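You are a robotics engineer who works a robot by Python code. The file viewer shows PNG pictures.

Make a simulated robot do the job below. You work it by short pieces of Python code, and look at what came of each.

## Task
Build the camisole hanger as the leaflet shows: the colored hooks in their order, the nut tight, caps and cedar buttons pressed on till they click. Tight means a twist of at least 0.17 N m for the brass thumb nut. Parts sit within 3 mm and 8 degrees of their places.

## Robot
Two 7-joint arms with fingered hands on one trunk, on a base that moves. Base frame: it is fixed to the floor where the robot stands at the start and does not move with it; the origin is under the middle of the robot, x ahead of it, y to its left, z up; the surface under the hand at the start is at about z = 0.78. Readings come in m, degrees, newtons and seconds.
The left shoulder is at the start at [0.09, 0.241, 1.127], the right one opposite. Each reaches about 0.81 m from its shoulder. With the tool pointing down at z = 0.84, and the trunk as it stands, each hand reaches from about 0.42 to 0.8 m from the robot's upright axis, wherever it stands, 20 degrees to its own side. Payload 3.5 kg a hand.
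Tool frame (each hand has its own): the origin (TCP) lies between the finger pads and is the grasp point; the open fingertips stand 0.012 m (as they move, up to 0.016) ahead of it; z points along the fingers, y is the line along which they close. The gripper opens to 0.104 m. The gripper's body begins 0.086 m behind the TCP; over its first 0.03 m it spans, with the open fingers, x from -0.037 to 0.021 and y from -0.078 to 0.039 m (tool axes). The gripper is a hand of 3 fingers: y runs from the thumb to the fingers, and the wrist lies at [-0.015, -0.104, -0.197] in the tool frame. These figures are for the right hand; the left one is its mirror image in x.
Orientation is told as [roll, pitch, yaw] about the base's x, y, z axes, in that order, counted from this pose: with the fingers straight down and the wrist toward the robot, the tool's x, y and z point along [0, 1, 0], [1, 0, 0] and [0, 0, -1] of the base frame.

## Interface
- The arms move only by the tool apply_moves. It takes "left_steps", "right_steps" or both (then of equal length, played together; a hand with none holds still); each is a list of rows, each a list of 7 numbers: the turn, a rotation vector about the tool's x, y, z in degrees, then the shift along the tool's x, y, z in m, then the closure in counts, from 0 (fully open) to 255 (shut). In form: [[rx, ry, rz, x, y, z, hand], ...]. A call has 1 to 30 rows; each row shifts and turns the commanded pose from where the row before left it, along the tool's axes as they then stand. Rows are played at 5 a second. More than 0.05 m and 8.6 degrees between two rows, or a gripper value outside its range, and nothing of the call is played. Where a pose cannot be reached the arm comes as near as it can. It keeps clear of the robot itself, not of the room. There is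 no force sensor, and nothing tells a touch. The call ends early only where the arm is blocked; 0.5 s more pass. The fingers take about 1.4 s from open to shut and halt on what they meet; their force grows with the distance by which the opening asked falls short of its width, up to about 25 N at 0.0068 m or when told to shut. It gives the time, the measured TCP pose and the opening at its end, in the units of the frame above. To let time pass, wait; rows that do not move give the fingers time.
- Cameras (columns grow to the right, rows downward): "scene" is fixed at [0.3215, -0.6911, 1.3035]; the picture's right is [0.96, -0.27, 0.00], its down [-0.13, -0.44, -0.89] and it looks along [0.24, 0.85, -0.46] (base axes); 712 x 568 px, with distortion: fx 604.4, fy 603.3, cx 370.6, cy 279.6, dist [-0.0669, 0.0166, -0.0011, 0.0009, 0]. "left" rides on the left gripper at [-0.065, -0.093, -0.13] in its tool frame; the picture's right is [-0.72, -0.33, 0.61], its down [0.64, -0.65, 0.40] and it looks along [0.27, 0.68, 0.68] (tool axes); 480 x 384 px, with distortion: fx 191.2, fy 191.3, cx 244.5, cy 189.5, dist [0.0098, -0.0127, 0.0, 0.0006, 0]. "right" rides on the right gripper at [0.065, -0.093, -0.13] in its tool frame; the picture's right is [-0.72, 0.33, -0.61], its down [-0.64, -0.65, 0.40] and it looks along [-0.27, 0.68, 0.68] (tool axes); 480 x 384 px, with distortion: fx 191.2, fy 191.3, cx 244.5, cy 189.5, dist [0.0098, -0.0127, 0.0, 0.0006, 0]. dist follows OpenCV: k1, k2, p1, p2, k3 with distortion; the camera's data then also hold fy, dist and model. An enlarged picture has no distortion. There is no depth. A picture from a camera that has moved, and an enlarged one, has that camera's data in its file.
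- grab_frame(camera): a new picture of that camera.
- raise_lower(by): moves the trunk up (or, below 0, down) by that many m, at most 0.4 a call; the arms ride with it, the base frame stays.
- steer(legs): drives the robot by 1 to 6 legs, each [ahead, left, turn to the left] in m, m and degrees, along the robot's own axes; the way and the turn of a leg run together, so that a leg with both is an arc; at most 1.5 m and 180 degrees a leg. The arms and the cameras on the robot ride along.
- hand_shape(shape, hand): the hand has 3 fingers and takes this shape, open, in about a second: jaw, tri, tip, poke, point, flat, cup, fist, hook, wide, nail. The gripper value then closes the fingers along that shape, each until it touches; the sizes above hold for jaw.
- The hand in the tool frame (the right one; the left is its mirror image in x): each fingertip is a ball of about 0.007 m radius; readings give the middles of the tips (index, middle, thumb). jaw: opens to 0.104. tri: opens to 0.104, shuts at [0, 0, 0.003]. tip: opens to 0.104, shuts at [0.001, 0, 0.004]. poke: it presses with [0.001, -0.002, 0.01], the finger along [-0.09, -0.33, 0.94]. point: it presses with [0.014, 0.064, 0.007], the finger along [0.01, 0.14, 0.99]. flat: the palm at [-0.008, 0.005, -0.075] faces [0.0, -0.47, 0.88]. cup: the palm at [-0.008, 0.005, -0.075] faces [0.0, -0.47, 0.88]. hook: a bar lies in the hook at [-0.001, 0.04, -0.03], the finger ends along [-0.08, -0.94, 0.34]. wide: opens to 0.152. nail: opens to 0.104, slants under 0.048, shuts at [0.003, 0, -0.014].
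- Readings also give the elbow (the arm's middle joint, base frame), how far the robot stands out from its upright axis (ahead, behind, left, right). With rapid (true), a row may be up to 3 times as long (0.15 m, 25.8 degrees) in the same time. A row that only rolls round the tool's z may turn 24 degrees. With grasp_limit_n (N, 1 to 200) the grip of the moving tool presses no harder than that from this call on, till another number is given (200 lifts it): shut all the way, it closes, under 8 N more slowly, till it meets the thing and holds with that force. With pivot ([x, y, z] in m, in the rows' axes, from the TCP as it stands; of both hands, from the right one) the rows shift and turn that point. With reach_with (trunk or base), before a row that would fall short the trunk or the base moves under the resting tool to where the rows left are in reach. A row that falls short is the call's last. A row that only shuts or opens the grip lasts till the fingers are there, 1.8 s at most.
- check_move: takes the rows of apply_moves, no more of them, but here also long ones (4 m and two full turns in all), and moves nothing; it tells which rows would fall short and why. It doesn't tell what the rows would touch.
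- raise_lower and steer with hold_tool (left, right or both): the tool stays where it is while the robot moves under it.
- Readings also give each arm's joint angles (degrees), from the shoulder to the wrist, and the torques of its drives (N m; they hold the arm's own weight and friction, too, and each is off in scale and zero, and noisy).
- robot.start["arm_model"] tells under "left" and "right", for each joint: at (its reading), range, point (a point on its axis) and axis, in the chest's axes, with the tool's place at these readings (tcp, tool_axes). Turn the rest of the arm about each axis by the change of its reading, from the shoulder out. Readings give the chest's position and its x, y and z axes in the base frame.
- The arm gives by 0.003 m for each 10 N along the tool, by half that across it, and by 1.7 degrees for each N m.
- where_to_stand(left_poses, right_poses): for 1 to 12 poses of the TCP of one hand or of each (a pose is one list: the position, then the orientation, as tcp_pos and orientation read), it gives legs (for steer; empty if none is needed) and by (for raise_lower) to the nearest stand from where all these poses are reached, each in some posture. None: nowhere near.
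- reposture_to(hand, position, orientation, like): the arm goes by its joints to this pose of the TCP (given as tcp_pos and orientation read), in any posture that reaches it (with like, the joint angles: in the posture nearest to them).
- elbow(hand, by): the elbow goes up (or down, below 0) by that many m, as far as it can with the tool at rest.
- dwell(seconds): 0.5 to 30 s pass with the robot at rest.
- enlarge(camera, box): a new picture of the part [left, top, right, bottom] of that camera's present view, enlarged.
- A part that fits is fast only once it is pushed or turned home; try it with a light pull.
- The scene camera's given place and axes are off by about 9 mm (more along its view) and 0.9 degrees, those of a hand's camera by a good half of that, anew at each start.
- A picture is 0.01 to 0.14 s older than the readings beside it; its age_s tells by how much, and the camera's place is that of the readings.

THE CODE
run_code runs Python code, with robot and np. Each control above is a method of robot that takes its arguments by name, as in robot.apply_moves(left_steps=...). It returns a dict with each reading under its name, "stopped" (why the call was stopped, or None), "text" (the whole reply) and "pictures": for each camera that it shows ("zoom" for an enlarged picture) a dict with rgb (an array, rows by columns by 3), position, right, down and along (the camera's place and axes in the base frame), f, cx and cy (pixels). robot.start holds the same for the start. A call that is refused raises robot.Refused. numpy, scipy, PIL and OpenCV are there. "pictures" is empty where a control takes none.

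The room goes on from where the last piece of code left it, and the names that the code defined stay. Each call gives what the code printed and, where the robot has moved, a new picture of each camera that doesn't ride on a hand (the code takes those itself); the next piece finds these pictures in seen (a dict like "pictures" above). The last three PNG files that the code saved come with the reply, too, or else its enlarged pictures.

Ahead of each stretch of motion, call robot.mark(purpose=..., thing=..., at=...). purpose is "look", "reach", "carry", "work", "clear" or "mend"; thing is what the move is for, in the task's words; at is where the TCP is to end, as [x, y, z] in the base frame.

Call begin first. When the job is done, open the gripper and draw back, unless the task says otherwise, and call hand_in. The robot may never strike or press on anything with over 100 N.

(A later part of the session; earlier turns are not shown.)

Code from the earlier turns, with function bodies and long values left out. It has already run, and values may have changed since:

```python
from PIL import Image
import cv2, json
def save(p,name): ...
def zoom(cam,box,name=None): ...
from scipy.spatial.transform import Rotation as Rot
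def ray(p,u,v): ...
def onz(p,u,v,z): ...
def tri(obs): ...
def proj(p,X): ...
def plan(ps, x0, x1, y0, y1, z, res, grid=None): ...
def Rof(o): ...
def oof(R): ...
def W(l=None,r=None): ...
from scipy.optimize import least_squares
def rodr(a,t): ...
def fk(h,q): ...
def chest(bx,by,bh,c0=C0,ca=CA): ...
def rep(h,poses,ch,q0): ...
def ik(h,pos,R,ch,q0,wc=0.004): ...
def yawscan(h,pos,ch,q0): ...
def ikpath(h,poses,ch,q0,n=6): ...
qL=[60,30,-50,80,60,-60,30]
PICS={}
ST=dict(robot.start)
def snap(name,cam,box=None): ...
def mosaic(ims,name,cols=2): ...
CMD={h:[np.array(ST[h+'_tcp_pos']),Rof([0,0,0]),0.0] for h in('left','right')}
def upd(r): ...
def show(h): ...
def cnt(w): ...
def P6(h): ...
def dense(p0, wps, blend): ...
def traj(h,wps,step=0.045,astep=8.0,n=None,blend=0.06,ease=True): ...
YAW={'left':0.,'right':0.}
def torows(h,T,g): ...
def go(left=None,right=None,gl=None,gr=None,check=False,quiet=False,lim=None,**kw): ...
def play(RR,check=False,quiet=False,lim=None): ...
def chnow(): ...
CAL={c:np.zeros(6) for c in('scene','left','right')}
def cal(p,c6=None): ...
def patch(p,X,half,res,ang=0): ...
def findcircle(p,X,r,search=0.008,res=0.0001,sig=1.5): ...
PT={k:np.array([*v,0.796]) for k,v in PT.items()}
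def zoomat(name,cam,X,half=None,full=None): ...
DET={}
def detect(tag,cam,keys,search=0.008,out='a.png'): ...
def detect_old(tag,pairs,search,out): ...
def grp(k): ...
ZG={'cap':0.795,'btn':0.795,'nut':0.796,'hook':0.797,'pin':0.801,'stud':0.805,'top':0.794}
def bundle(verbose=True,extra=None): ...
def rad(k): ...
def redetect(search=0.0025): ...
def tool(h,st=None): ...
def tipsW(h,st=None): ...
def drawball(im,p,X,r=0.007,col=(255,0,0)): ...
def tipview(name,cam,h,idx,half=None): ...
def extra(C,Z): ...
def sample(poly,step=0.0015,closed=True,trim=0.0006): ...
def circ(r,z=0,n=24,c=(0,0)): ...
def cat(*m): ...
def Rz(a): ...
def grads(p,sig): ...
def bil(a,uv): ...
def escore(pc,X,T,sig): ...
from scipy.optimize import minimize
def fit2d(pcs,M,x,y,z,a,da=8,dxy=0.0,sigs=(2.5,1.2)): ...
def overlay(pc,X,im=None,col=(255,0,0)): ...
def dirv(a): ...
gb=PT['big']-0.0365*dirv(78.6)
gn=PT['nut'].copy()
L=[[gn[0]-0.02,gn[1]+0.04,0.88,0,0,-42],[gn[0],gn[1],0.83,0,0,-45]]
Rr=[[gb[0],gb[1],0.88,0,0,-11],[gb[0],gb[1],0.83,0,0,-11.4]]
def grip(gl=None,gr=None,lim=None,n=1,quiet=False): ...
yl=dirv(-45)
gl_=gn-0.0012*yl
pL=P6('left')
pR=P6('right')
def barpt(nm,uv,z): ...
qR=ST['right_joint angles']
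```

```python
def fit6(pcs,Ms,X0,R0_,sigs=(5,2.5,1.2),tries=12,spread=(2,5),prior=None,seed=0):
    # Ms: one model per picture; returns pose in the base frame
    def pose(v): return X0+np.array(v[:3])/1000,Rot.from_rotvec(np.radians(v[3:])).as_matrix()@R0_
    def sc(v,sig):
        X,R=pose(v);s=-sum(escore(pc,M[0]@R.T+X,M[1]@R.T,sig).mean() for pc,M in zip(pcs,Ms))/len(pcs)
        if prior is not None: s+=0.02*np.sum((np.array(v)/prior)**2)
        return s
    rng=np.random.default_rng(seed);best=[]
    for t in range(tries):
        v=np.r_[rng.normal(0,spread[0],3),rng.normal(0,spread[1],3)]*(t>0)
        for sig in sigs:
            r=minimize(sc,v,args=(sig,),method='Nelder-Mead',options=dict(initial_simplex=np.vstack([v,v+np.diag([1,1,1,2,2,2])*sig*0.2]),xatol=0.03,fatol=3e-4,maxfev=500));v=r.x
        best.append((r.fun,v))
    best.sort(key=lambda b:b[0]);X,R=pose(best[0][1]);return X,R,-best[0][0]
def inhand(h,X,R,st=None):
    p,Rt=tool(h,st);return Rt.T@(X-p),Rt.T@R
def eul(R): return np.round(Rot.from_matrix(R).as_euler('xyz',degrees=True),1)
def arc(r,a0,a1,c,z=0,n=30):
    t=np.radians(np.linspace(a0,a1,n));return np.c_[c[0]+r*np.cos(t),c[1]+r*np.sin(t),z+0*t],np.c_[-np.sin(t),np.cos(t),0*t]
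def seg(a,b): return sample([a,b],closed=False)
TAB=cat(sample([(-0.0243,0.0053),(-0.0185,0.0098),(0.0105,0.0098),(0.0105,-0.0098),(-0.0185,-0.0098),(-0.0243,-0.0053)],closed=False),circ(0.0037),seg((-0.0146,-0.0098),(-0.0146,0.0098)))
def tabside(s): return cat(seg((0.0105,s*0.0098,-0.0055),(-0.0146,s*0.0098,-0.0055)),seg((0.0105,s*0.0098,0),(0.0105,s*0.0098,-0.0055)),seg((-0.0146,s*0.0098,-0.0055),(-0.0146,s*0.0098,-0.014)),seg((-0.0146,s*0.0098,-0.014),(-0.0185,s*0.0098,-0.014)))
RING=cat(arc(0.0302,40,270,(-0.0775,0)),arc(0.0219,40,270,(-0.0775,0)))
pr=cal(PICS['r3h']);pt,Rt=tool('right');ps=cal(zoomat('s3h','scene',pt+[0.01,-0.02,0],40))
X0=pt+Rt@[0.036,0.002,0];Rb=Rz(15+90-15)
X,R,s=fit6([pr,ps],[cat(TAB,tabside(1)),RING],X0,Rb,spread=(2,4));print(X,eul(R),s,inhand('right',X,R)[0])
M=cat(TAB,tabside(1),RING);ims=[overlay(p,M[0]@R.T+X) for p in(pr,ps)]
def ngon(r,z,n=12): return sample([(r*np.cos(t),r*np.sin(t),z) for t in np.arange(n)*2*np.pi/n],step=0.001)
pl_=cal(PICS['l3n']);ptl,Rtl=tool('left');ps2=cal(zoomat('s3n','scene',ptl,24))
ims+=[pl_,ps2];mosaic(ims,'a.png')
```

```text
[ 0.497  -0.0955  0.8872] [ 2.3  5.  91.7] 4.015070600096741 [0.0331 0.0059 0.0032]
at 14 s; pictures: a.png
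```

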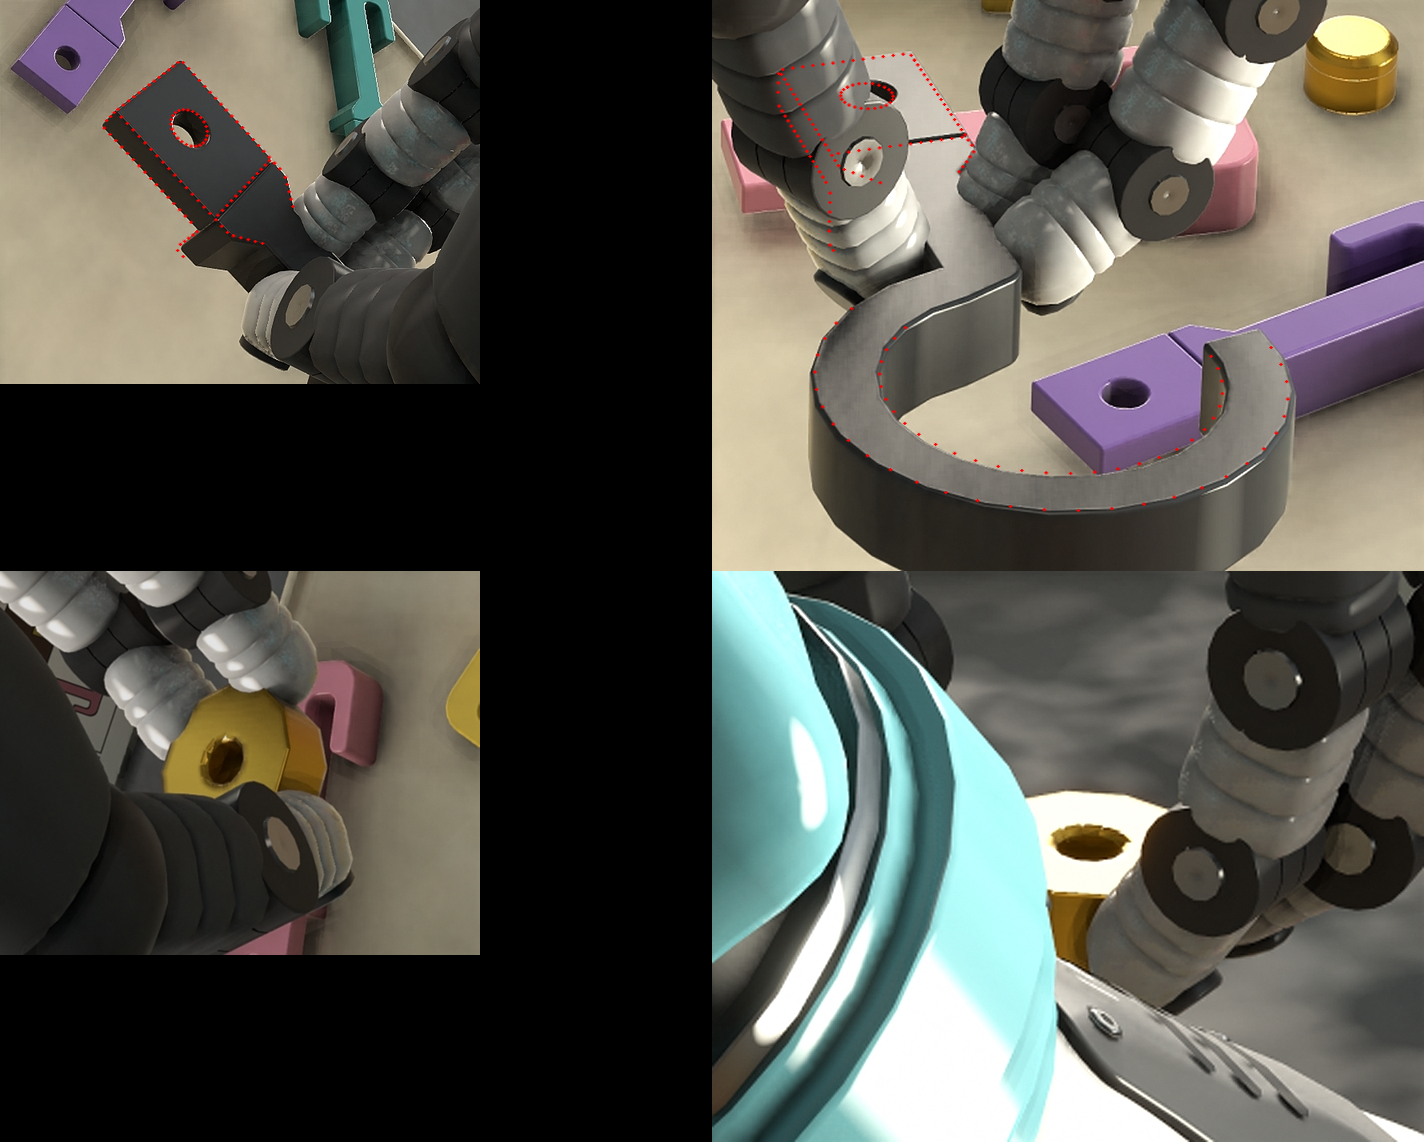

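```python
BIGH=inhand('right',X,R)
b=(-0.04,0.54,8)
print(b,'left',yawscan('left',[0.40,0.689,0.805],chest(*b),qL),'right hook',yawscan('right',[0.44,0.695,0.797],chest(*b),qR),'right hold',yawscan('right',[0.44,0.51,0.81],chest(*b),qR))
def resync():
    for h in('left','right'):
        o=np.array(ST[h+'_orientation']);y=o[2]+360*np.round((YAW[h]-o[2])/360);CMD[h]=[np.array(ST[h+'_tcp_pos']),Rof(o),CMD[h][2]];YAW[h]=y
r=upd(robot.steer(legs=[[0.0,0.542,8]]));resync();print(ST['robot x, y, heading'],ST['chest position'],ST['chest axes']);show('left');show('right')
mosaic([snap('l4','left'),snap('r4','right')],'a.png')
```

```text
(-0.04, 0.54, 8) left [-231, 81] right hook [-37, 147] right hold [-70, 242]
[-0.0362, 0.5312, 8.0] [0.0336, 0.5399, 1.1307] [[0.9715, 0.1349, -0.195], [-0.1374, 0.9905, 0.0006], [0.1933, 0.0262, 0.9808]]
left t=17.2 [0.5013 0.7274 0.8982] [0.1, 0.0, -27.1] w 0.0158 | minus cmd mm [0. 0. 0.] cmd ori [  0.1   0.  -27.1] 
   q [82.0, 41.3, -71.0, 105.4, 61.0, -66.1, 27.8] elbow [0.2266, 0.9916, 1.0558] 
   tips [[-0.0088, 0.012, 0.004], [0.0085, 0.0162, 0.0039], [-0.0007, -0.0157, 0.0028]] tq [11.9, 1.75, 5.71, 0.68, -0.3, 0.58, 0.01]
right t=17.2 [0.4759 0.4715 0.89  ] [-0.1, -0.1, 23.0] w 0.0042 | minus cmd mm [0. 0. 0.] cmd ori [-0.1 -0.1 23. ] 
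   q [103.3, 45.6, -100.8, 124.3, 50.1, -67.6, 73.5] elbow [0.3394, 0.143, 1.1334] 
   tips [[0.0021, 0.0063, 0.0047], [-0.0123, 0.008, 0.0029], [-0.0021, -0.0127, 0.0031]] tq [10.38, 1.98, 6.23, -1.27, -0.02, 0.41, 0.08]
at 17 s; pictures: scene, a.png
```

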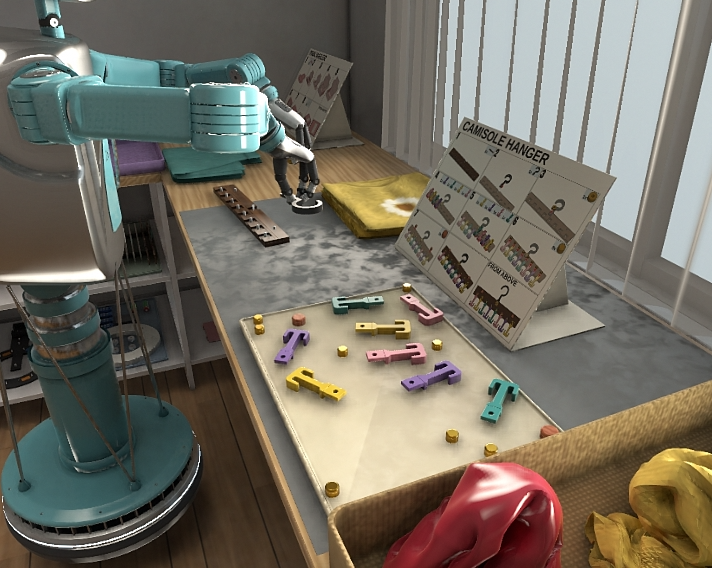

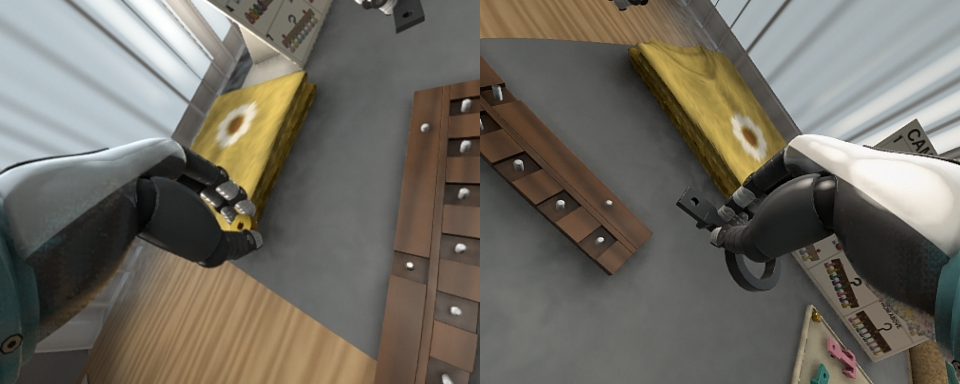

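```python
a=[snap('l4a','left',[380,70,480,150]),snap('l4b','left',[380,140,480,220]),snap('l4c','left',[380,220,480,300]),snap('l4d','left',[370,300,475,384])]
b=[snap('r4a','right',[80,180,200,276]),snap('r4b','right',[0,130,110,218]),snap('r4c','right',[0,60,100,140])]
ZT=0.7935
Image.fromarray(plan([cal(p) for p in [PICS['l4']]+a],0.36,0.47,0.47,0.77,ZT,0.0002,0.01)).save('a.png')
Image.fromarray(plan([cal(p) for p in [PICS['r4']]+b],0.36,0.47,0.47,0.77,ZT,0.0002,0.01)).save('b.png')
Image.fromarray(plan([cal(PICS[p]) for p in ['s0A','s0A2','s0A1']],0.36,0.47,0.47,0.77,ZT,0.0002,0.01)).save('c.png')
```

```text
at 17 s; pictures: a.png, b.png, c.png
```

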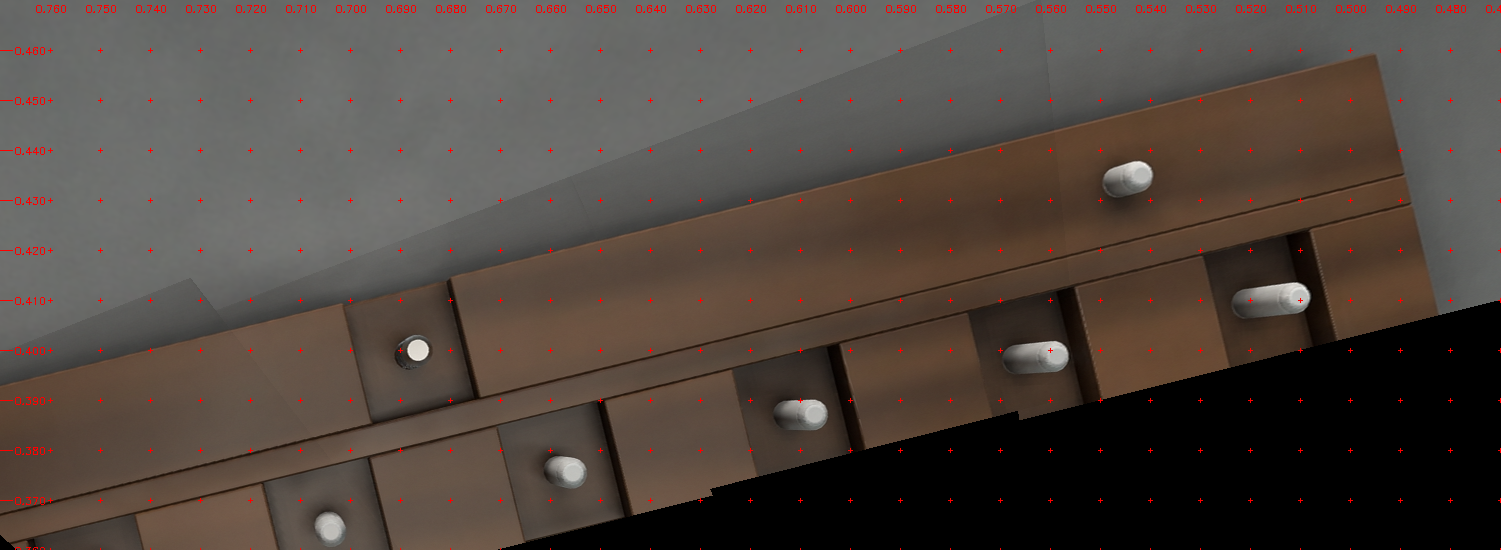

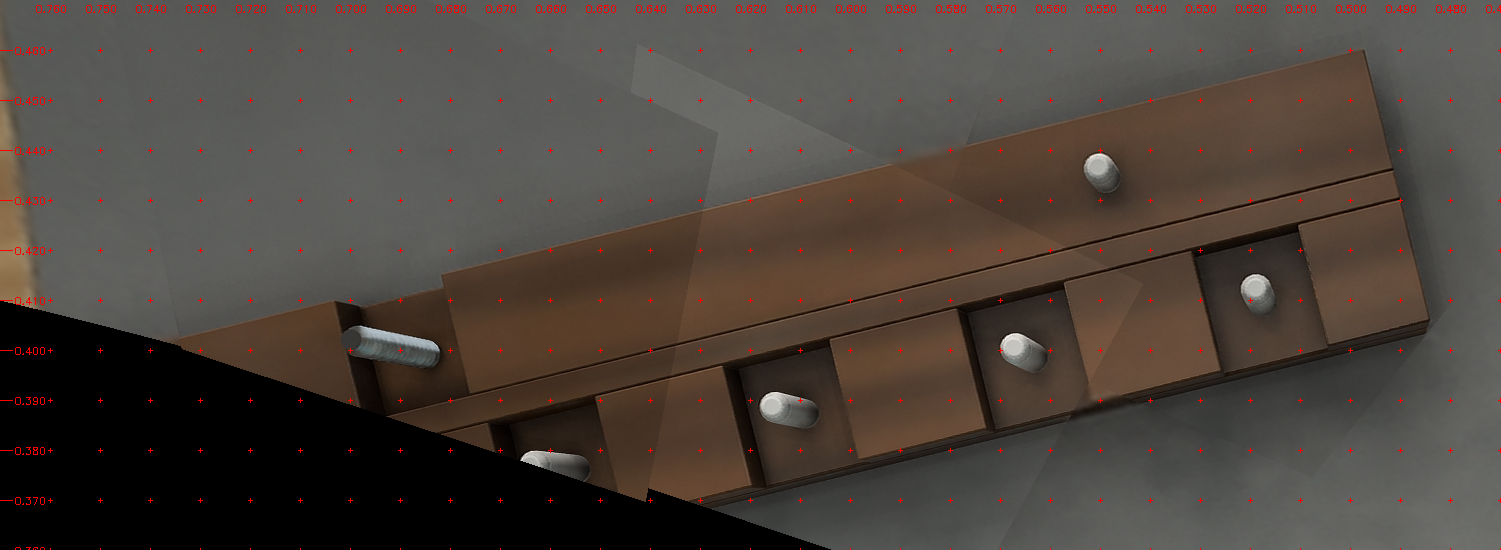

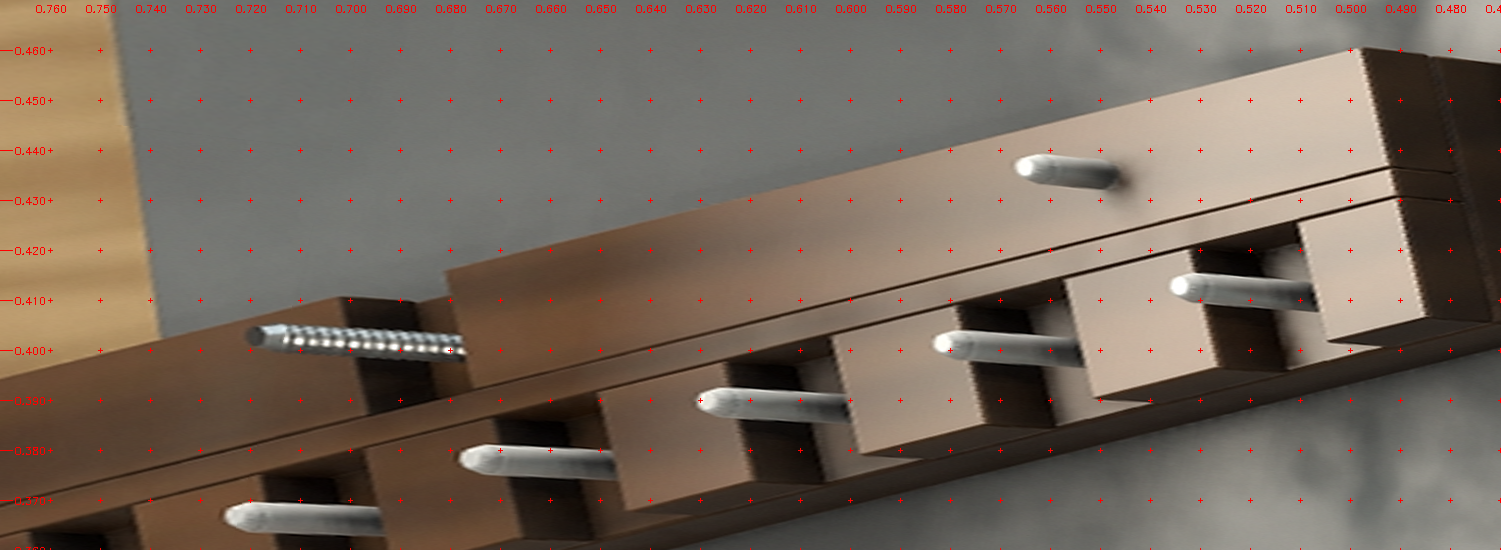

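```python
def barmodel(pitch=0.048,hw=0.0275,pw=0.01085,mid=0.003,hl=0.198,step=0.002):
    m=[];S=lambda a,b:sample([a,b],step=step,closed=False)
    ys=(np.arange(8)-3.5)*pitch
    m+=[S((hw,-hl),(hw,-pw)),S((hw,pw),(hw,hl)),S((mid,-hl),(mid,hl)),S((-mid,-hl),(-mid,hl)),S((-hw,-hl),(hw,-hl)),S((-hw,hl),(hw,hl)),S((mid,pw),(hw,pw)),S((mid,-pw),(hw,-pw))]
    e=np.r_[-hl,np.c_[ys-pw,ys+pw].ravel(),hl]
    for i in range(0,len(e),2): m.append(S((-hw,e[i]),(-hw,e[i+1])))
    for y in e[1:-1]: m.append(S((-hw,y),(-mid,y)))
    return cat(*m)
MB=barmodel()
def inimg(pc,X,mg=4):
    uv=proj(pc,X);H,Wd=pc['rgb'].shape[:2];return (uv[...,0]>mg)&(uv[...,0]<Wd-mg)&(uv[...,1]>mg)&(uv[...,1]<H-mg)&((X-pc['position'])@pc['along']>0.02)
def fitbar(pcs,X0,a0,freez=False,sigs=(5,2.5,1.2),M=None,grid=0):
    M=M or MB;mk=[inimg(pc,M[0]@Rz(a0).T+X0,12) for pc in pcs]
    def sc(v,sig):
        R=Rz(a0+v[2]*0.3);X=M[0]@R.T+X0+np.array([v[0],v[1],v[3] if freez else 0])/1000;T=M[1]@R.T
        return -np.concatenate([escore(pc,X[m],T[m],sig) for pc,m in zip(pcs,mk) if m.any()]).mean()
    v=np.zeros(4 if freez else 3)
    if grid: v=np.array(min(([i,j,k]+[0]*freez for i in np.arange(-grid,grid+.1) for j in np.arange(-grid,grid+.1) for k in(-3,0,3)),key=lambda v:sc(v,sigs[0])),float)
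    for sig in sigs: v=minimize(sc,v,args=(sig,),method='Nelder-Mead',options=dict(initial_simplex=np.vstack([v,v+np.eye(len(v))*0.15*sig]),xatol=0.02,fatol=1e-4)).x
    return X0+np.array([v[0],v[1],v[3] if freez else 0])/1000,a0+v[2]*0.3,-sc(v,sigs[-1])
BX=np.array([0.3863,0.685,0.7935]);BA=13.7
VIEWS={'l4':['l4a','l4b','l4c','l4d'],'r4':['r4a','r4b','r4c'],'l0':['l0c','l0d'],'s0':['s0A1','s0A2']}
for t,ns in VIEWS.items():
    print(t,fitbar([cal(PICS[n]) for n in ns],BX,BA,grid=3),fitbar([cal(PICS[n]) for n in ns],BX,BA,freez=True,grid=3))
for nm,kw in [('pitch',[0.0476,0.0478,0.048,0.0482]),('hw',[0.027,0.0273,0.0276,0.0279]),('pw',[0.0105,0.0107,0.0109,0.0111]),('hl',[0.197,0.1975,0.198,0.1985])]:
    print(nm,[(v,round(fitbar([cal(PICS[n]) for n in VIEWS['r4']],BX,BA,freez=(nm!='pitch'),M=barmodel(**{nm:v}))[2],3)) for v in kw])
```

```text
l4 (array([0.3852, 0.6841, 0.7935]), np.float64(13.628226151650127), np.float64(3.205327963273431)) (array([0.385 , 0.6848, 0.7958]), np.float64(13.644451967251792), np.float64(3.6325965370198574))
r4 (array([0.3859, 0.6856, 0.7935]), np.float64(13.787413246751912), np.float64(3.5531900060323616)) (array([0.3857, 0.685 , 0.7947]), np.float64(13.78750419199457), np.float64(3.723466910713502))
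l0 (array([0.3841, 0.6852, 0.7935]), np.float64(13.992523090140047), np.float64(2.765018522496522)) (array([0.3835, 0.6836, 0.7957]), np.float64(13.985038563372433), np.float64(2.8034262342734535))
s0 (array([0.3869, 0.6849, 0.7935]), np.float64(13.686690851455856), np.float64(4.077513477046941)) (array([0.3866, 0.6796, 0.7955]), np.float64(13.689640043475745), np.float64(4.117693754634837))
pitch [(0.0476, np.float64(3.286)), (0.0478, np.float64(3.36)), (0.048, np.float64(3.553)), (0.0482, np.float64(3.69))]
hw [(0.027, np.float64(3.698)), (0.0273, np.float64(3.745)), (0.0276, np.float64(3.732)), (0.0279, np.float64(3.794))]
pw [(0.0105, np.float64(3.431)), (0.0107, np.float64(3.586)), (0.0109, np.float64(3.743)), (0.0111, np.float64(3.69))]
hl [(0.197, np.float64(3.719)), (0.1975, np.float64(3.72)), (0.198, np.float64(3.723)), (0.1985, np.float64(3.72))]
at 17 s; pictures: none, as the robot has not moved
```

```python
MB=barmodel(hw=0.0276,pw=0.011)
BX=np.array([0.3855,0.685,0.795]);BA=13.7
BP={'p%d'%(i+1):np.array([-0.0147,(3.5-i)*0.048,0.0065]) for i in range(8)}
BP.update(q1=np.array([0.0147,0.144,0.0065]),q2=np.array([0.0147,-0.144,0.0065]),stud=np.array([0.0147,0,0.0105]))
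for k,v in BP.items(): PT[k]=BX+Rz(BA)@v
ZG.update(pin=0.8015,stud=0.8055)
_rad=rad
def rad(k): return 0.0019 if grp(k)=='pin' else 0.0021 if k=='stud' else _rad(k)
def pinpatch(tag,names,keys):
    tiles=[]
    for k in keys:
        for n in names:
            pc=cal(PICS[n])
            if inimg(pc,PT[k][None],20)[0]:
                im,G=patch(pc,PT[k],0.006,0.00008);X,s,v=findcircle(pc,PT[k],rad(k),0.003,res=0.00005,sig=3)
                DET[(tag,k)]=(PICS[n],proj(pc,X));cv2.putText(v,tag+k,(2,10),0,0.4,(0,255,0),1);tiles.append(v);print(tag,k,np.round((X-PT[k])[:2]*1000,1),end='; ');break
    return tiles
t=[]
for tag,ns in VIEWS.items(): t+=pinpatch(tag,ns,list(BP))
mosaic(t,'a.png',cols=9)
```

```text
l4 p3 [-0.6 -0.6]; l4 p4 [-0.7 -0.6]; l4 p5 [-1.  -0.9]; l4 p6 [-0.6 -1.3]; l4 p7 [-0.9 -1.1]; l4 p8 [-1.  -1.2]; l4 q2 [-0.1 -1. ]; l4 stud [-0.5 -0.7]; r4 p6 [0.  0.1]; r4 p7 [0.1 0.2]; r4 p8 [0.5 0. ]; r4 q2 [0.7 0.2]; r4 stud [0.3 0.5]; l0 p1 [-2.2 -1.1]; l0 p2 [-2. -1.]; l0 p3 [-2.  -0.9]; l0 p4 [-1.8 -0.9]; l0 p5 [-1.9 -0.7]; l0 p6 [2.2 0.1]; l0 p7 [-1.5 -0.4]; l0 p8 [-1.5 -0.2]; l0 q1 [-1.5 -0.9]; l0 q2 [-0.9 -0.2]; l0 stud [-1.5 -0.3]; s0 p1 [ 0.2 -3. ]; s0 p2 [ 0.7 -3. ]; s0 p3 [ 0.7 -3. ]; s0 p4 [ 0.6 -3. ]; s0 p5 [ 0.5 -3. ]; s0 p6 [ 0.5 -3. ]; s0 p7 [ 0.5 -3. ]; s0 p8 [ 0.5 -3. ]; s0 q1 [ 1.2 -3. ]; s0 q2 [ 1. -3.]; s0 stud [ 1. -2.];
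at 17 s; pictures: a.png
```

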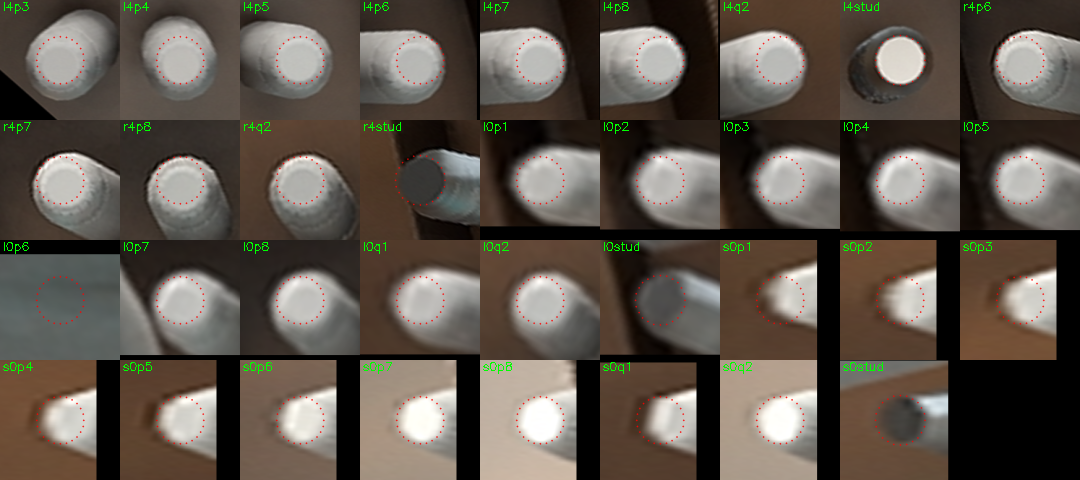

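```python
DET.pop(('l0','p6'))
for k in BP:
    p=DET[('s0',k)][0];pc=cal(p);X,s,v=findcircle(pc,PT[k]+[0,-0.004,0],rad(k),0.003,res=0.00005,sig=3);DET[('s0',k)]=(p,proj(pc,X))
bundle(extra=extra)
def barfrompins(P=None):
    P=P or PT;ks=list(BP);A=np.array([BP[k][:2] for k in ks]);B=np.array([P[k][:2] for k in ks])
    f=lambda v:(A@Rz(v[2])[:2,:2].T+v[:2]-B).ravel();v=least_squares(f,[0.385,0.685,13.7]).x;return v,np.round(-f(v).reshape(-1,2)@Rz(v[2])[:2,:2]*1000,1)
v,e=barfrompins();print(v);print(dict(zip(BP,e.tolist())))
for k in PT: print(k,PT[k],end='; ')
print(CAL)
for t,ns in VIEWS.items(): print(t,fitbar([cal(PICS[n]) for n in ns],BX,BA,freez=True,grid=2))
```

```text
scene [-0.3 -3.9 -7.7] [-0.23 -0.78 -0.64] sd [1.  1.  1.5] [0.05 0.06 0.06]
left [ 2.6  2.  -0.2] [0.22 0.13 0.38] sd [0.6 0.6 0.8] [0.1  0.11 0.07]
right [-4.9  1.7  1.6] [-0.81  0.36 -0.6 ] sd [0.6 0.6 0.7] [0.09 0.1  0.08]
btn 0.8006 sd 0.8; cap 0.7995 sd 0.7; hook 0.802 sd 0.6; nut 0.8015 sd 0.7; pin 0.8011 sd 0.7; stud 0.8041 sd 0.8; 
rms mm 0.18 worst [(('s0', 'stud'), np.float64(0.6)), (('l0', 'p4'), np.float64(0.4)), (('s0', 'c6'), np.float64(0.4)), (('l0', 'stud'), np.float64(0.4)), (('l0', 'p3'), np.float64(0.4))]
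{'l0': ([0.5, -0.2, -0.1], [0.02, -0.07, -0.1]), 'l1': ([-0.7, -0.1, 0.1], [-0.07, 0.09, 0.0]), 'l2': ([0.1, 0.1, 0.2], [0.02, -0.01, 0.03]), 'l4': ([0.2, 0.3, -0.1], [0.04, -0.02, 0.04]), 'r0': ([-0.2, -0.0, 0.1], [-0.02, 0.02, -0.05]), 'r1': ([0.1, 0.5, 0.2], [0.07, -0.01, 0.02]), 'r2': ([0.3, -0.5, 0.1], [-0.07, -0.05, 0.07]), 'r4': ([-0.2, -0.1, -0.5], [-0.05, 0.03, -0.04])}
[ 0.3856  0.6846 13.7254]
{'p1': [-0.2, -0.2], 'p2': [-0.2, -0.2], 'p3': [-0.0, 0.3], 'p4': [-0.0, 0.3], 'p5': [-0.3, 0.1], 'p6': [-0.2, -0.3], 'p7': [-0.2, -0.0], 'p8': [-0.1, -0.1], 'q1': [0.4, -0.2], 'q2': [0.4, -0.1], 'stud': [0.4, 0.3]}
teal1 [0.5645 0.1739 0.802 ]; pink1 [0.6192 0.1653 0.802 ]; yel1 [0.5195 0.096  0.802 ]; pink2 [0.5172 0.0147 0.802 ]; pur1 [ 0.5488 -0.0629  0.802 ]; teal2 [ 0.6268 -0.1514  0.802 ]; pur2 [0.3858 0.043  0.802 ]; yel2 [ 0.4433 -0.0565  0.802 ]; big [ 0.4988 -0.1358  0.802 ]; nut [ 0.6589 -0.0493  0.8015]; c1 [0.3612 0.1709 0.7995]; c2 [0.3606 0.1391 0.7995]; c3 [0.6322 0.2145 0.7995]; c4 [0.4757 0.0456 0.7995]; c5 [0.6195 0.0258 0.7995]; c6 [ 0.5666 -0.17    0.7995]; c7 [ 0.6021 -0.2063  0.7995]; c8 [ 0.4048 -0.218   0.7995]; b1 [0.4261 0.1526 0.8006]; b2 [ 0.6853 -0.1988  0.8006]; p1 [0.3313 0.8441 0.8011]; p2 [0.3427 0.7975 0.8011]; p3 [0.3541 0.7514 0.8011]; p4 [0.3655 0.7047 0.8011]; p5 [0.3767 0.6579 0.8011]; p6 [0.3883 0.6108 0.8011]; p7 [0.3996 0.5645 0.8011]; p8 [0.411  0.5178 0.8011]; q1 [0.3661 0.8279 0.8011]; q2 [0.4345 0.5482 0.8011]; stud [0.4002 0.6885 0.8041]; {'scene': array([-0.0003, -0.0039, -0.0077, -0.0041, -0.0135, -0.0111]), 'left': array([ 0.0026,  0.002 , -0.0002,  0.0039,  0.0023,  0.0066]), 'right': array([-0.0049,  0.0017,  0.0016, -0.0142,  0.0063, -0.0105])}
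l4 (array([0.3855, 0.6847, 0.7951]), np.float64(13.633523099698092), np.float64(3.8084411925958213))
r4 (array([0.3857, 0.6848, 0.7942]), np.float64(13.844612411703833), np.float64(3.749578128813867))
l0 (array([0.3838, 0.6848, 0.7942]), np.float64(13.972796606195727), np.float64(2.7975877585537736))
s0 (array([0.3856, 0.6777, 0.7971]), np.float64(13.699214210700536), np.float64(4.082108407474291))
at 17 s; pictures: none, as the robot has not moved
```

```python
BX=np.array([0.3856,0.6847,0.7947]);BA=13.72
for k in BP: BP[k][0]=np.sign(BP[k][0])*0.015
BP['stud'][2]=0.0098
def bp(k,z=None):
    w=BX+Rz(BA)@BP[k]
    if z is not None: w[2]=BX[2]+z
    return w
def handfor(ih,X,R,yawnear):
    Rt=R@ih[1].T;o=oof(Rt);o[2]+=360*np.round((yawnear-o[2])/360);return np.r_[X-Rt@ih[0],o]
def measure_big(tag,ih,tries=5,scene=True):
    pt,Rt=tool('right');X0=pt+Rt@ih[0];R0_=Rt@ih[1]
    pr=cal(zoomat(tag+'h','right',X0+R0_@[-0.008,0,-0.004],42));pcs=[pr];Ms=[cat(TAB,tabside(1))]
    if scene: pcs.append(cal(zoomat(tag+'s','scene',X0+R0_@[-0.04,0,0],40)));Ms.append(cat(RING,TAB))
    X,R,s=fit6(pcs,Ms,X0,R0_,tries=tries,spread=(1,2));M=cat(TAB,tabside(1),RING)
    print('part',X,eul(R),round(s,2),'in hand',inhand('right',X,R)[0],eul(inhand('right',X,R)[1]))
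    return X,R,[overlay(p,M[0]@R.T+X) for p in pcs],pcs
print('before',BIGH[0],eul(BIGH[1]))
X,R,ims,pcs=measure_big('r4',BIGH);BIGH=inhand('right',X,R)
H=handfor(BIGH,bp('stud',0.024),Rz(BA+180),110);print(H)
H1=H.copy();H1[2]+=0.04
Lw=[[0.48,0.90,0.89,0,0,-10]]
go(left=Lw,right=[H1,H],check=True);mosaic(ims,'a.png')
```

```text
before [0.0331 0.0059 0.0032] [-177.5   -4.9   13.1]
part [0.4627 0.5013 0.8869] [  1.7   3.3 112. ] 3.36 in hand [ 0.0326 -0.0006  0.0031] [-178.2   -3.2    1. ]
[  0.4317   0.6971   0.82     3.1643  -1.8302 104.6968]
13 rows every row is in reach
left fingertips at the last pose, as now bent (base frame): [[0.492, 0.889, 0.886], [0.498, 0.907, 0.886], [0.465, 0.902, 0.887]]
right fingertips at the last pose, as now bent (base frame): [[0.427, 0.703, 0.816], [0.441, 0.708, 0.817], [0.436, 0.685, 0.817]]
at 17 s; pictures: scene, a.png
```

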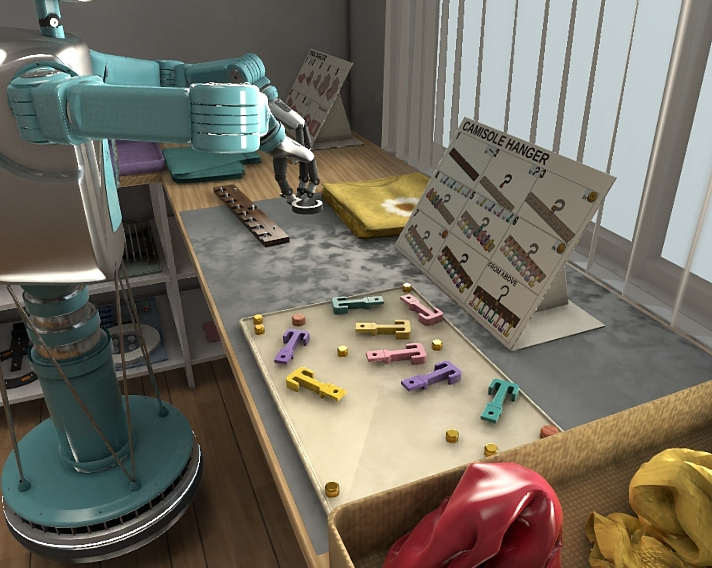

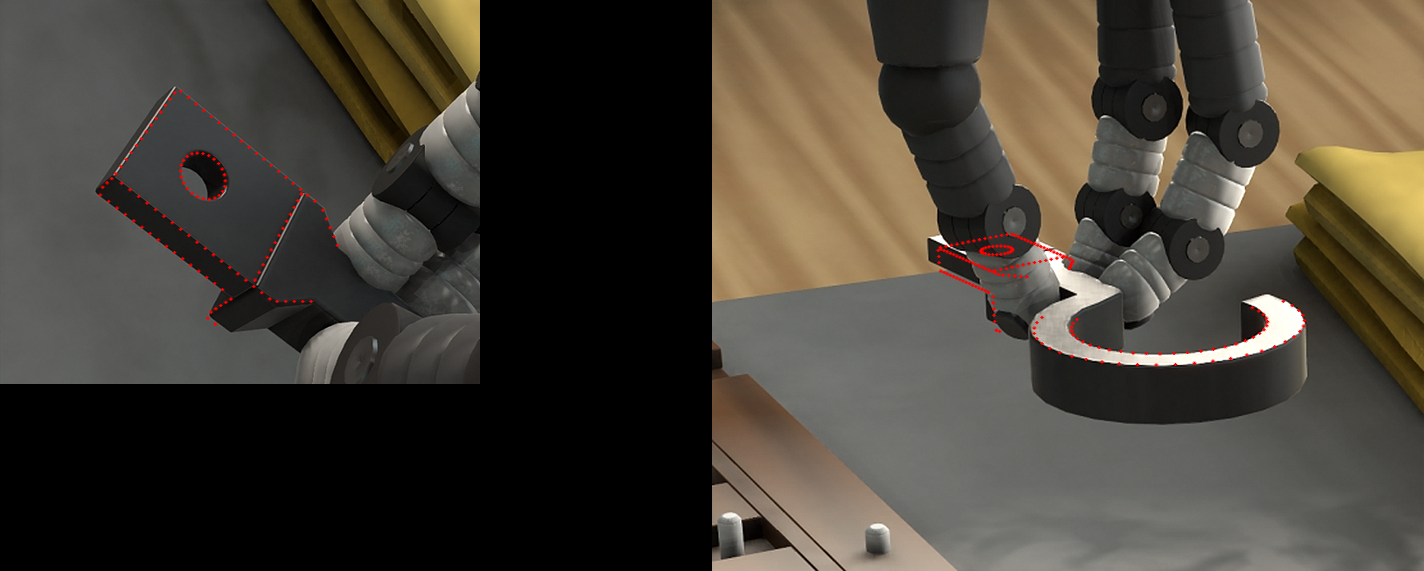

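```python
robot.mark(purpose='carry',thing='big hook',at=[float(H[0]),float(H[1]),0.796])
H[3:5]*=0.7;H1[3:5]*=0.7
go(left=Lw,right=[H1,H],lim=10)
X,R,ims,pcs=measure_big('r5',BIGH);BIGH=inhand('right',X,R)
def barview(tag,cam,pts,half=45):
    return [cal(zoomat(tag+'b%d'%i,cam,BX+Rz(BA)@np.array(q),half)) for i,q in enumerate(pts)]
pb=barview('r5','right',[(0,-0.02,0),(-0.01,0.04,0)]);fb=fitbar(pb,BX,BA,freez=True,grid=1);print(fb)
ims+=[overlay(p,MB[0]@Rz(fb[1]).T+fb[0]) for p in pb]
mosaic(ims,'a.png')
```

```text
left t=20.4 [0.4794 0.9006 0.8912] [-0.2, 0.0, -9.8] w 0.0166 | minus cmd mm [-0.6  0.6  1.2] cmd ori [  0.   0. -10.] 
   q [75.5, 63.5, -65.3, 106.6, 64.6, -60.4, 26.0] elbow [0.128, 1.0584, 1.0692] 
   tips [[-0.0088, 0.0134, 0.0036], [0.0085, 0.0162, 0.0039], [-0.0007, -0.0157, 0.0028]] tq [10.67, 3.31, 5.91, 0.44, -0.23, 0.63, 0.02]
right t=20.4 [0.4301 0.6954 0.8203] [2.1, -1.2, 104.8] w 0.0066 | minus cmd mm [-1.6 -1.7  0.3] cmd ori [  2.2  -1.3 104.7] 
   q [89.2, 6.6, -94.4, 71.9, 106.3, -50.5, -40.9] elbow [0.3778, 0.3424, 1.0635] 
   tips [[0.0063, 0.0076, 0.004], [-0.012, 0.0104, 0.0036], [-0.0007, -0.0121, 0.0032]] tq [14.12, 1.37, 6.04, -0.56, 0.79, 0.56, 0.15]
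part [0.3984 0.6834 0.8215] [   1.4   -1.5 -162.5] 3.39 in hand [ 0.0337 -0.0035 -0.0001] [-177.3   -0.5   -2.7]
(array([0.3872, 0.6836, 0.7935]), np.float64(13.696781677892742), np.float64(3.2469760572224375))
at 20 s; pictures: scene, a.png
```

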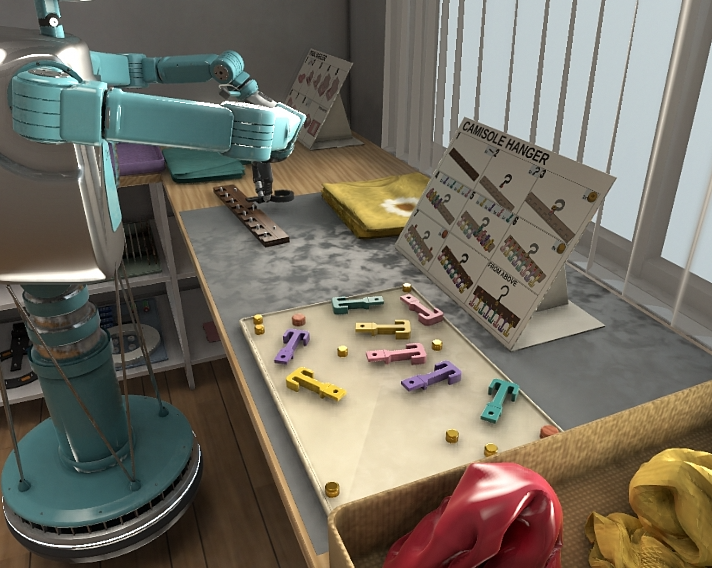

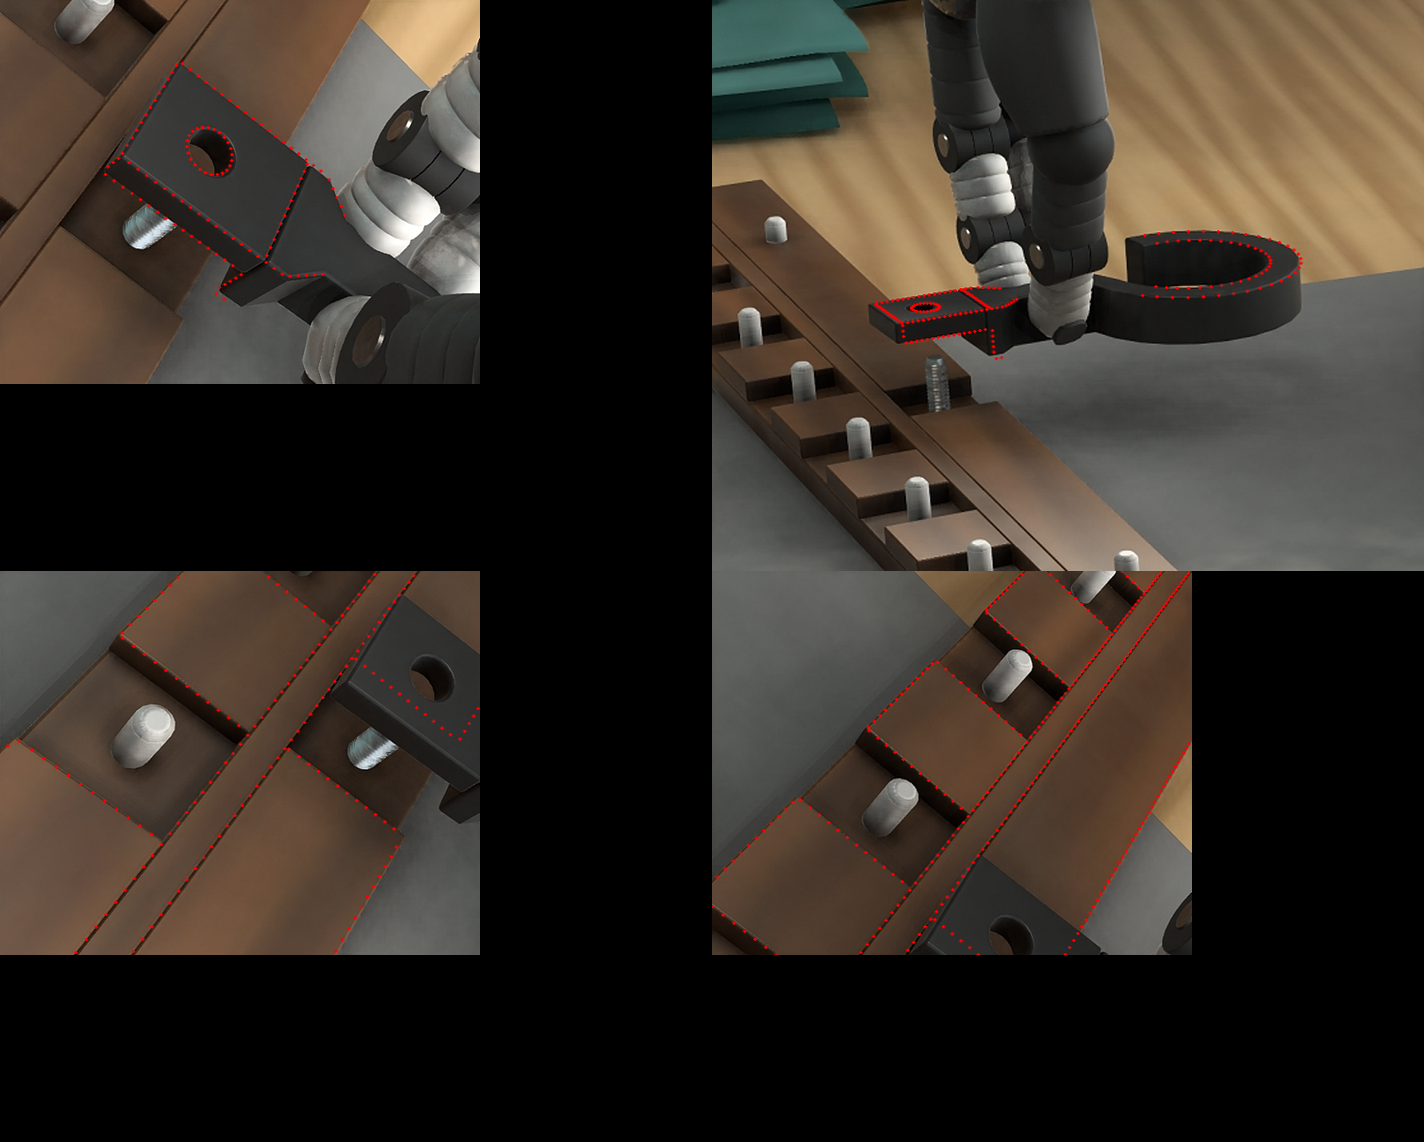

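```python
def tabside(s): return cat(seg((0.0105,s*0.0098,-0.005),(-0.0146,s*0.0098,-0.005)),seg((0.0105,s*0.0098,0),(0.0105,s*0.0098,-0.005)),seg((-0.0146,s*0.0098,-0.005),(-0.0146,s*0.0098,-0.013)),seg((-0.0146,s*0.0098,-0.013),(-0.0185,s*0.0098,-0.013)))
def relfix(pc,fb):
    R=Rz(BA-fb[1]);q=dict(pc);q['position']=BX+R@(pc['position']-fb[0])
    for k in('right','down','along'): q[k]=R@pc[k]
    return q
def pinsM():
    return cat(*[circ(0.0019,BP[k][2],12,BP[k][:2]) for k in BP])
fs=fitbar([cal(PICS['r5s'])],BX,BA,grid=1);print('scene bar',fs)
pcs2=[relfix(pcs[0],fb),relfix(pcs[1],fs)]
for use,Ms in(([0,1],[cat(TAB,tabside(1)),cat(TAB,tabside(1))]),([0,1],[cat(TAB,tabside(1)),cat(TAB,tabside(1),RING)]),([0],[cat(TAB,tabside(1))])):
    X2,R2,s=fit6([pcs2[i] for i in use],Ms,X,R,tries=4,spread=(1,2));print(np.round((X2-bp('stud',0))*1000,1),eul(Rz(-BA-180)@R2),s)
    if len(Ms[-1][0])>len(Ms[0][0]): XB,RB=X2,R2
M=cat(TAB,tabside(1),RING);mosaic([overlay(p,np.vstack([M[0]@RB.T+XB,MB[0]@Rz(BA).T+BX,pinsM()[0]@Rz(BA).T+BX])) for p in pcs2],'a.png')
```

```text
scene bar (array([0.3859, 0.6838, 0.7947]), np.float64(13.690218494791756), np.float64(3.668796576138558))
[-2.9 -2.4 26.2] [ 0.7 -1.2  3.4] 3.7548519626587593
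[-2.9 -2.4 26.2] [ 1.  -1.3  3.4] 3.728389888593635
[-2.7 -3.8 28.2] [ 2.1 -0.8  2.9] 3.451228083527041
at 20 s; pictures: a.png
```

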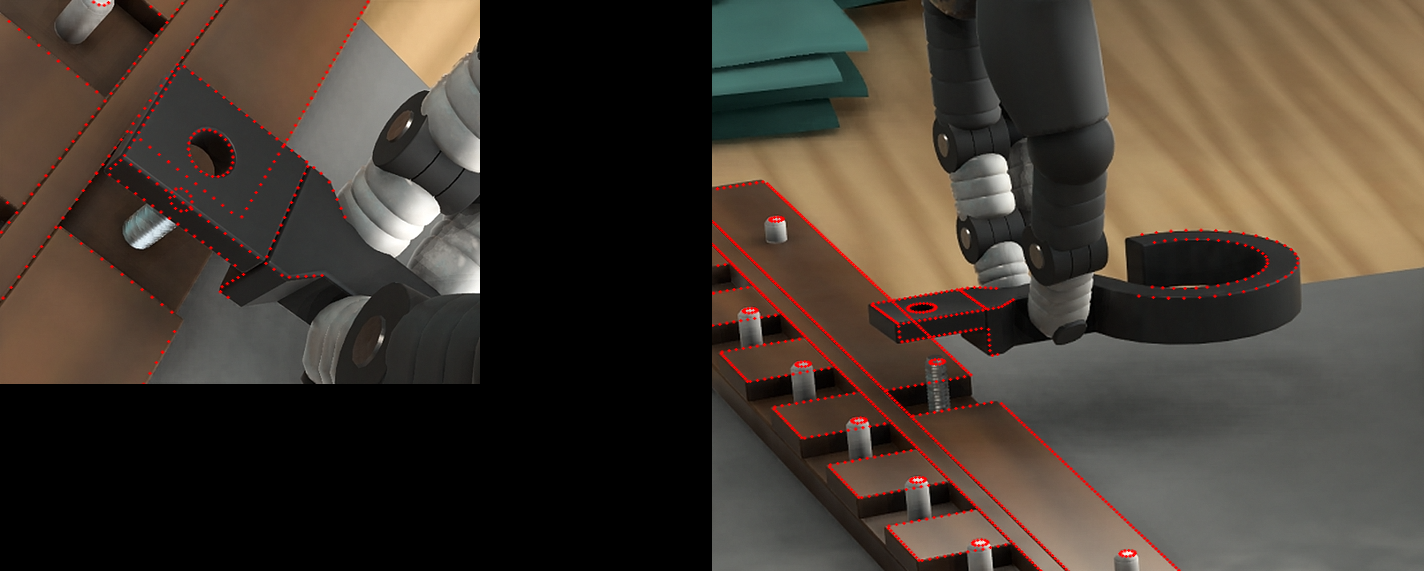

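```python
BP['stud'][2]=0.0106
def corrected(h,Xp,Rp,Xd,Rd,gain_tilt=1.0):
    # commanded pose that takes a held part from (Xp,Rp) to (Xd,Rd)
    w=Rot.from_matrix(Rd@Rp.T).as_rotvec();w[:2]*=gain_tilt;D=Rot.from_rotvec(w).as_matrix()
    p,R,_=CMD[h];o=oof(D@R);o[2]+=360*np.round((YAW[h]-o[2])/360);return np.r_[Xd+D@(p-Xp),o]
H=corrected('right',XB+[0.0003,0,0],RB,bp('stud',0.0175),Rz(BA+180));print(H)
go(right=[H],step=0.006,astep=3)
def big_rel(tag,Xg,Rg):
    pr=cal(zoomat(tag+'h','right',Xg+Rg@[-0.006,0,-0.006],42));ps=cal(zoomat(tag+'s','scene',Xg+Rg@[-0.03,0,-0.005],34))
    pb=barview(tag,'right',[(0,-0.02,0),(-0.01,0.04,0)]);fb=fitbar(pb,BX,BA,freez=True,grid=2);fs=fitbar([ps],BX,BA,grid=1);print('bar hand',fb,'scene',fs)
    pcs2=[relfix(pr,fb),relfix(ps,fs)];M=cat(TAB,tabside(1),RING)
    X2,R2,s=fit6(pcs2,[cat(TAB,tabside(1)),M],Xg,Rg,tries=5,spread=(1,2));print(np.round((X2-bp('stud',0))*1000,1),eul(Rz(-BA-180)@R2),s)
    mosaic([overlay(p,np.vstack([M[0]@R2.T+X2,pinsM()[0]@Rz(BA).T+BX])) for p in pcs2]+pcs2,'a.png');return X2,R2
XB,RB=big_rel('r6',bp('stud',0.0175),Rz(BA+180))
```

```text
[  0.4349   0.6974   0.8121   0.9674  -2.3329 101.2977]
right t=21.4 [0.4328 0.6978 0.8123] [1.0, -2.3, 101.4] w 0.0066 | minus cmd mm [-2.1  0.4  0.2] cmd ori [  1.   -2.3 101.3] 
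   q [88.6, 8.0, -95.5, 74.2, 103.2, -46.1, -36.6] elbow [0.3781, 0.3334, 1.06] 
   tips [[0.0063, 0.0076, 0.004], [-0.012, 0.0104, 0.0036], [-0.0007, -0.0121, 0.0032]] tq [13.74, 0.67, 6.03, -0.67, 0.79, 0.58, 0.09]
bar hand (array([0.3866, 0.6836, 0.7937]), np.float64(13.94020849367402), np.float64(3.345428808985917)) scene (array([0.3859, 0.6841, 0.7947]), np.float64(13.70836210808325), np.float64(3.735292262804445))
[-0.4 -0.1 18.1] [ 0.1 -0.1 -0.2] 3.5846945477512637
at 21 s; pictures: scene, a.png
```

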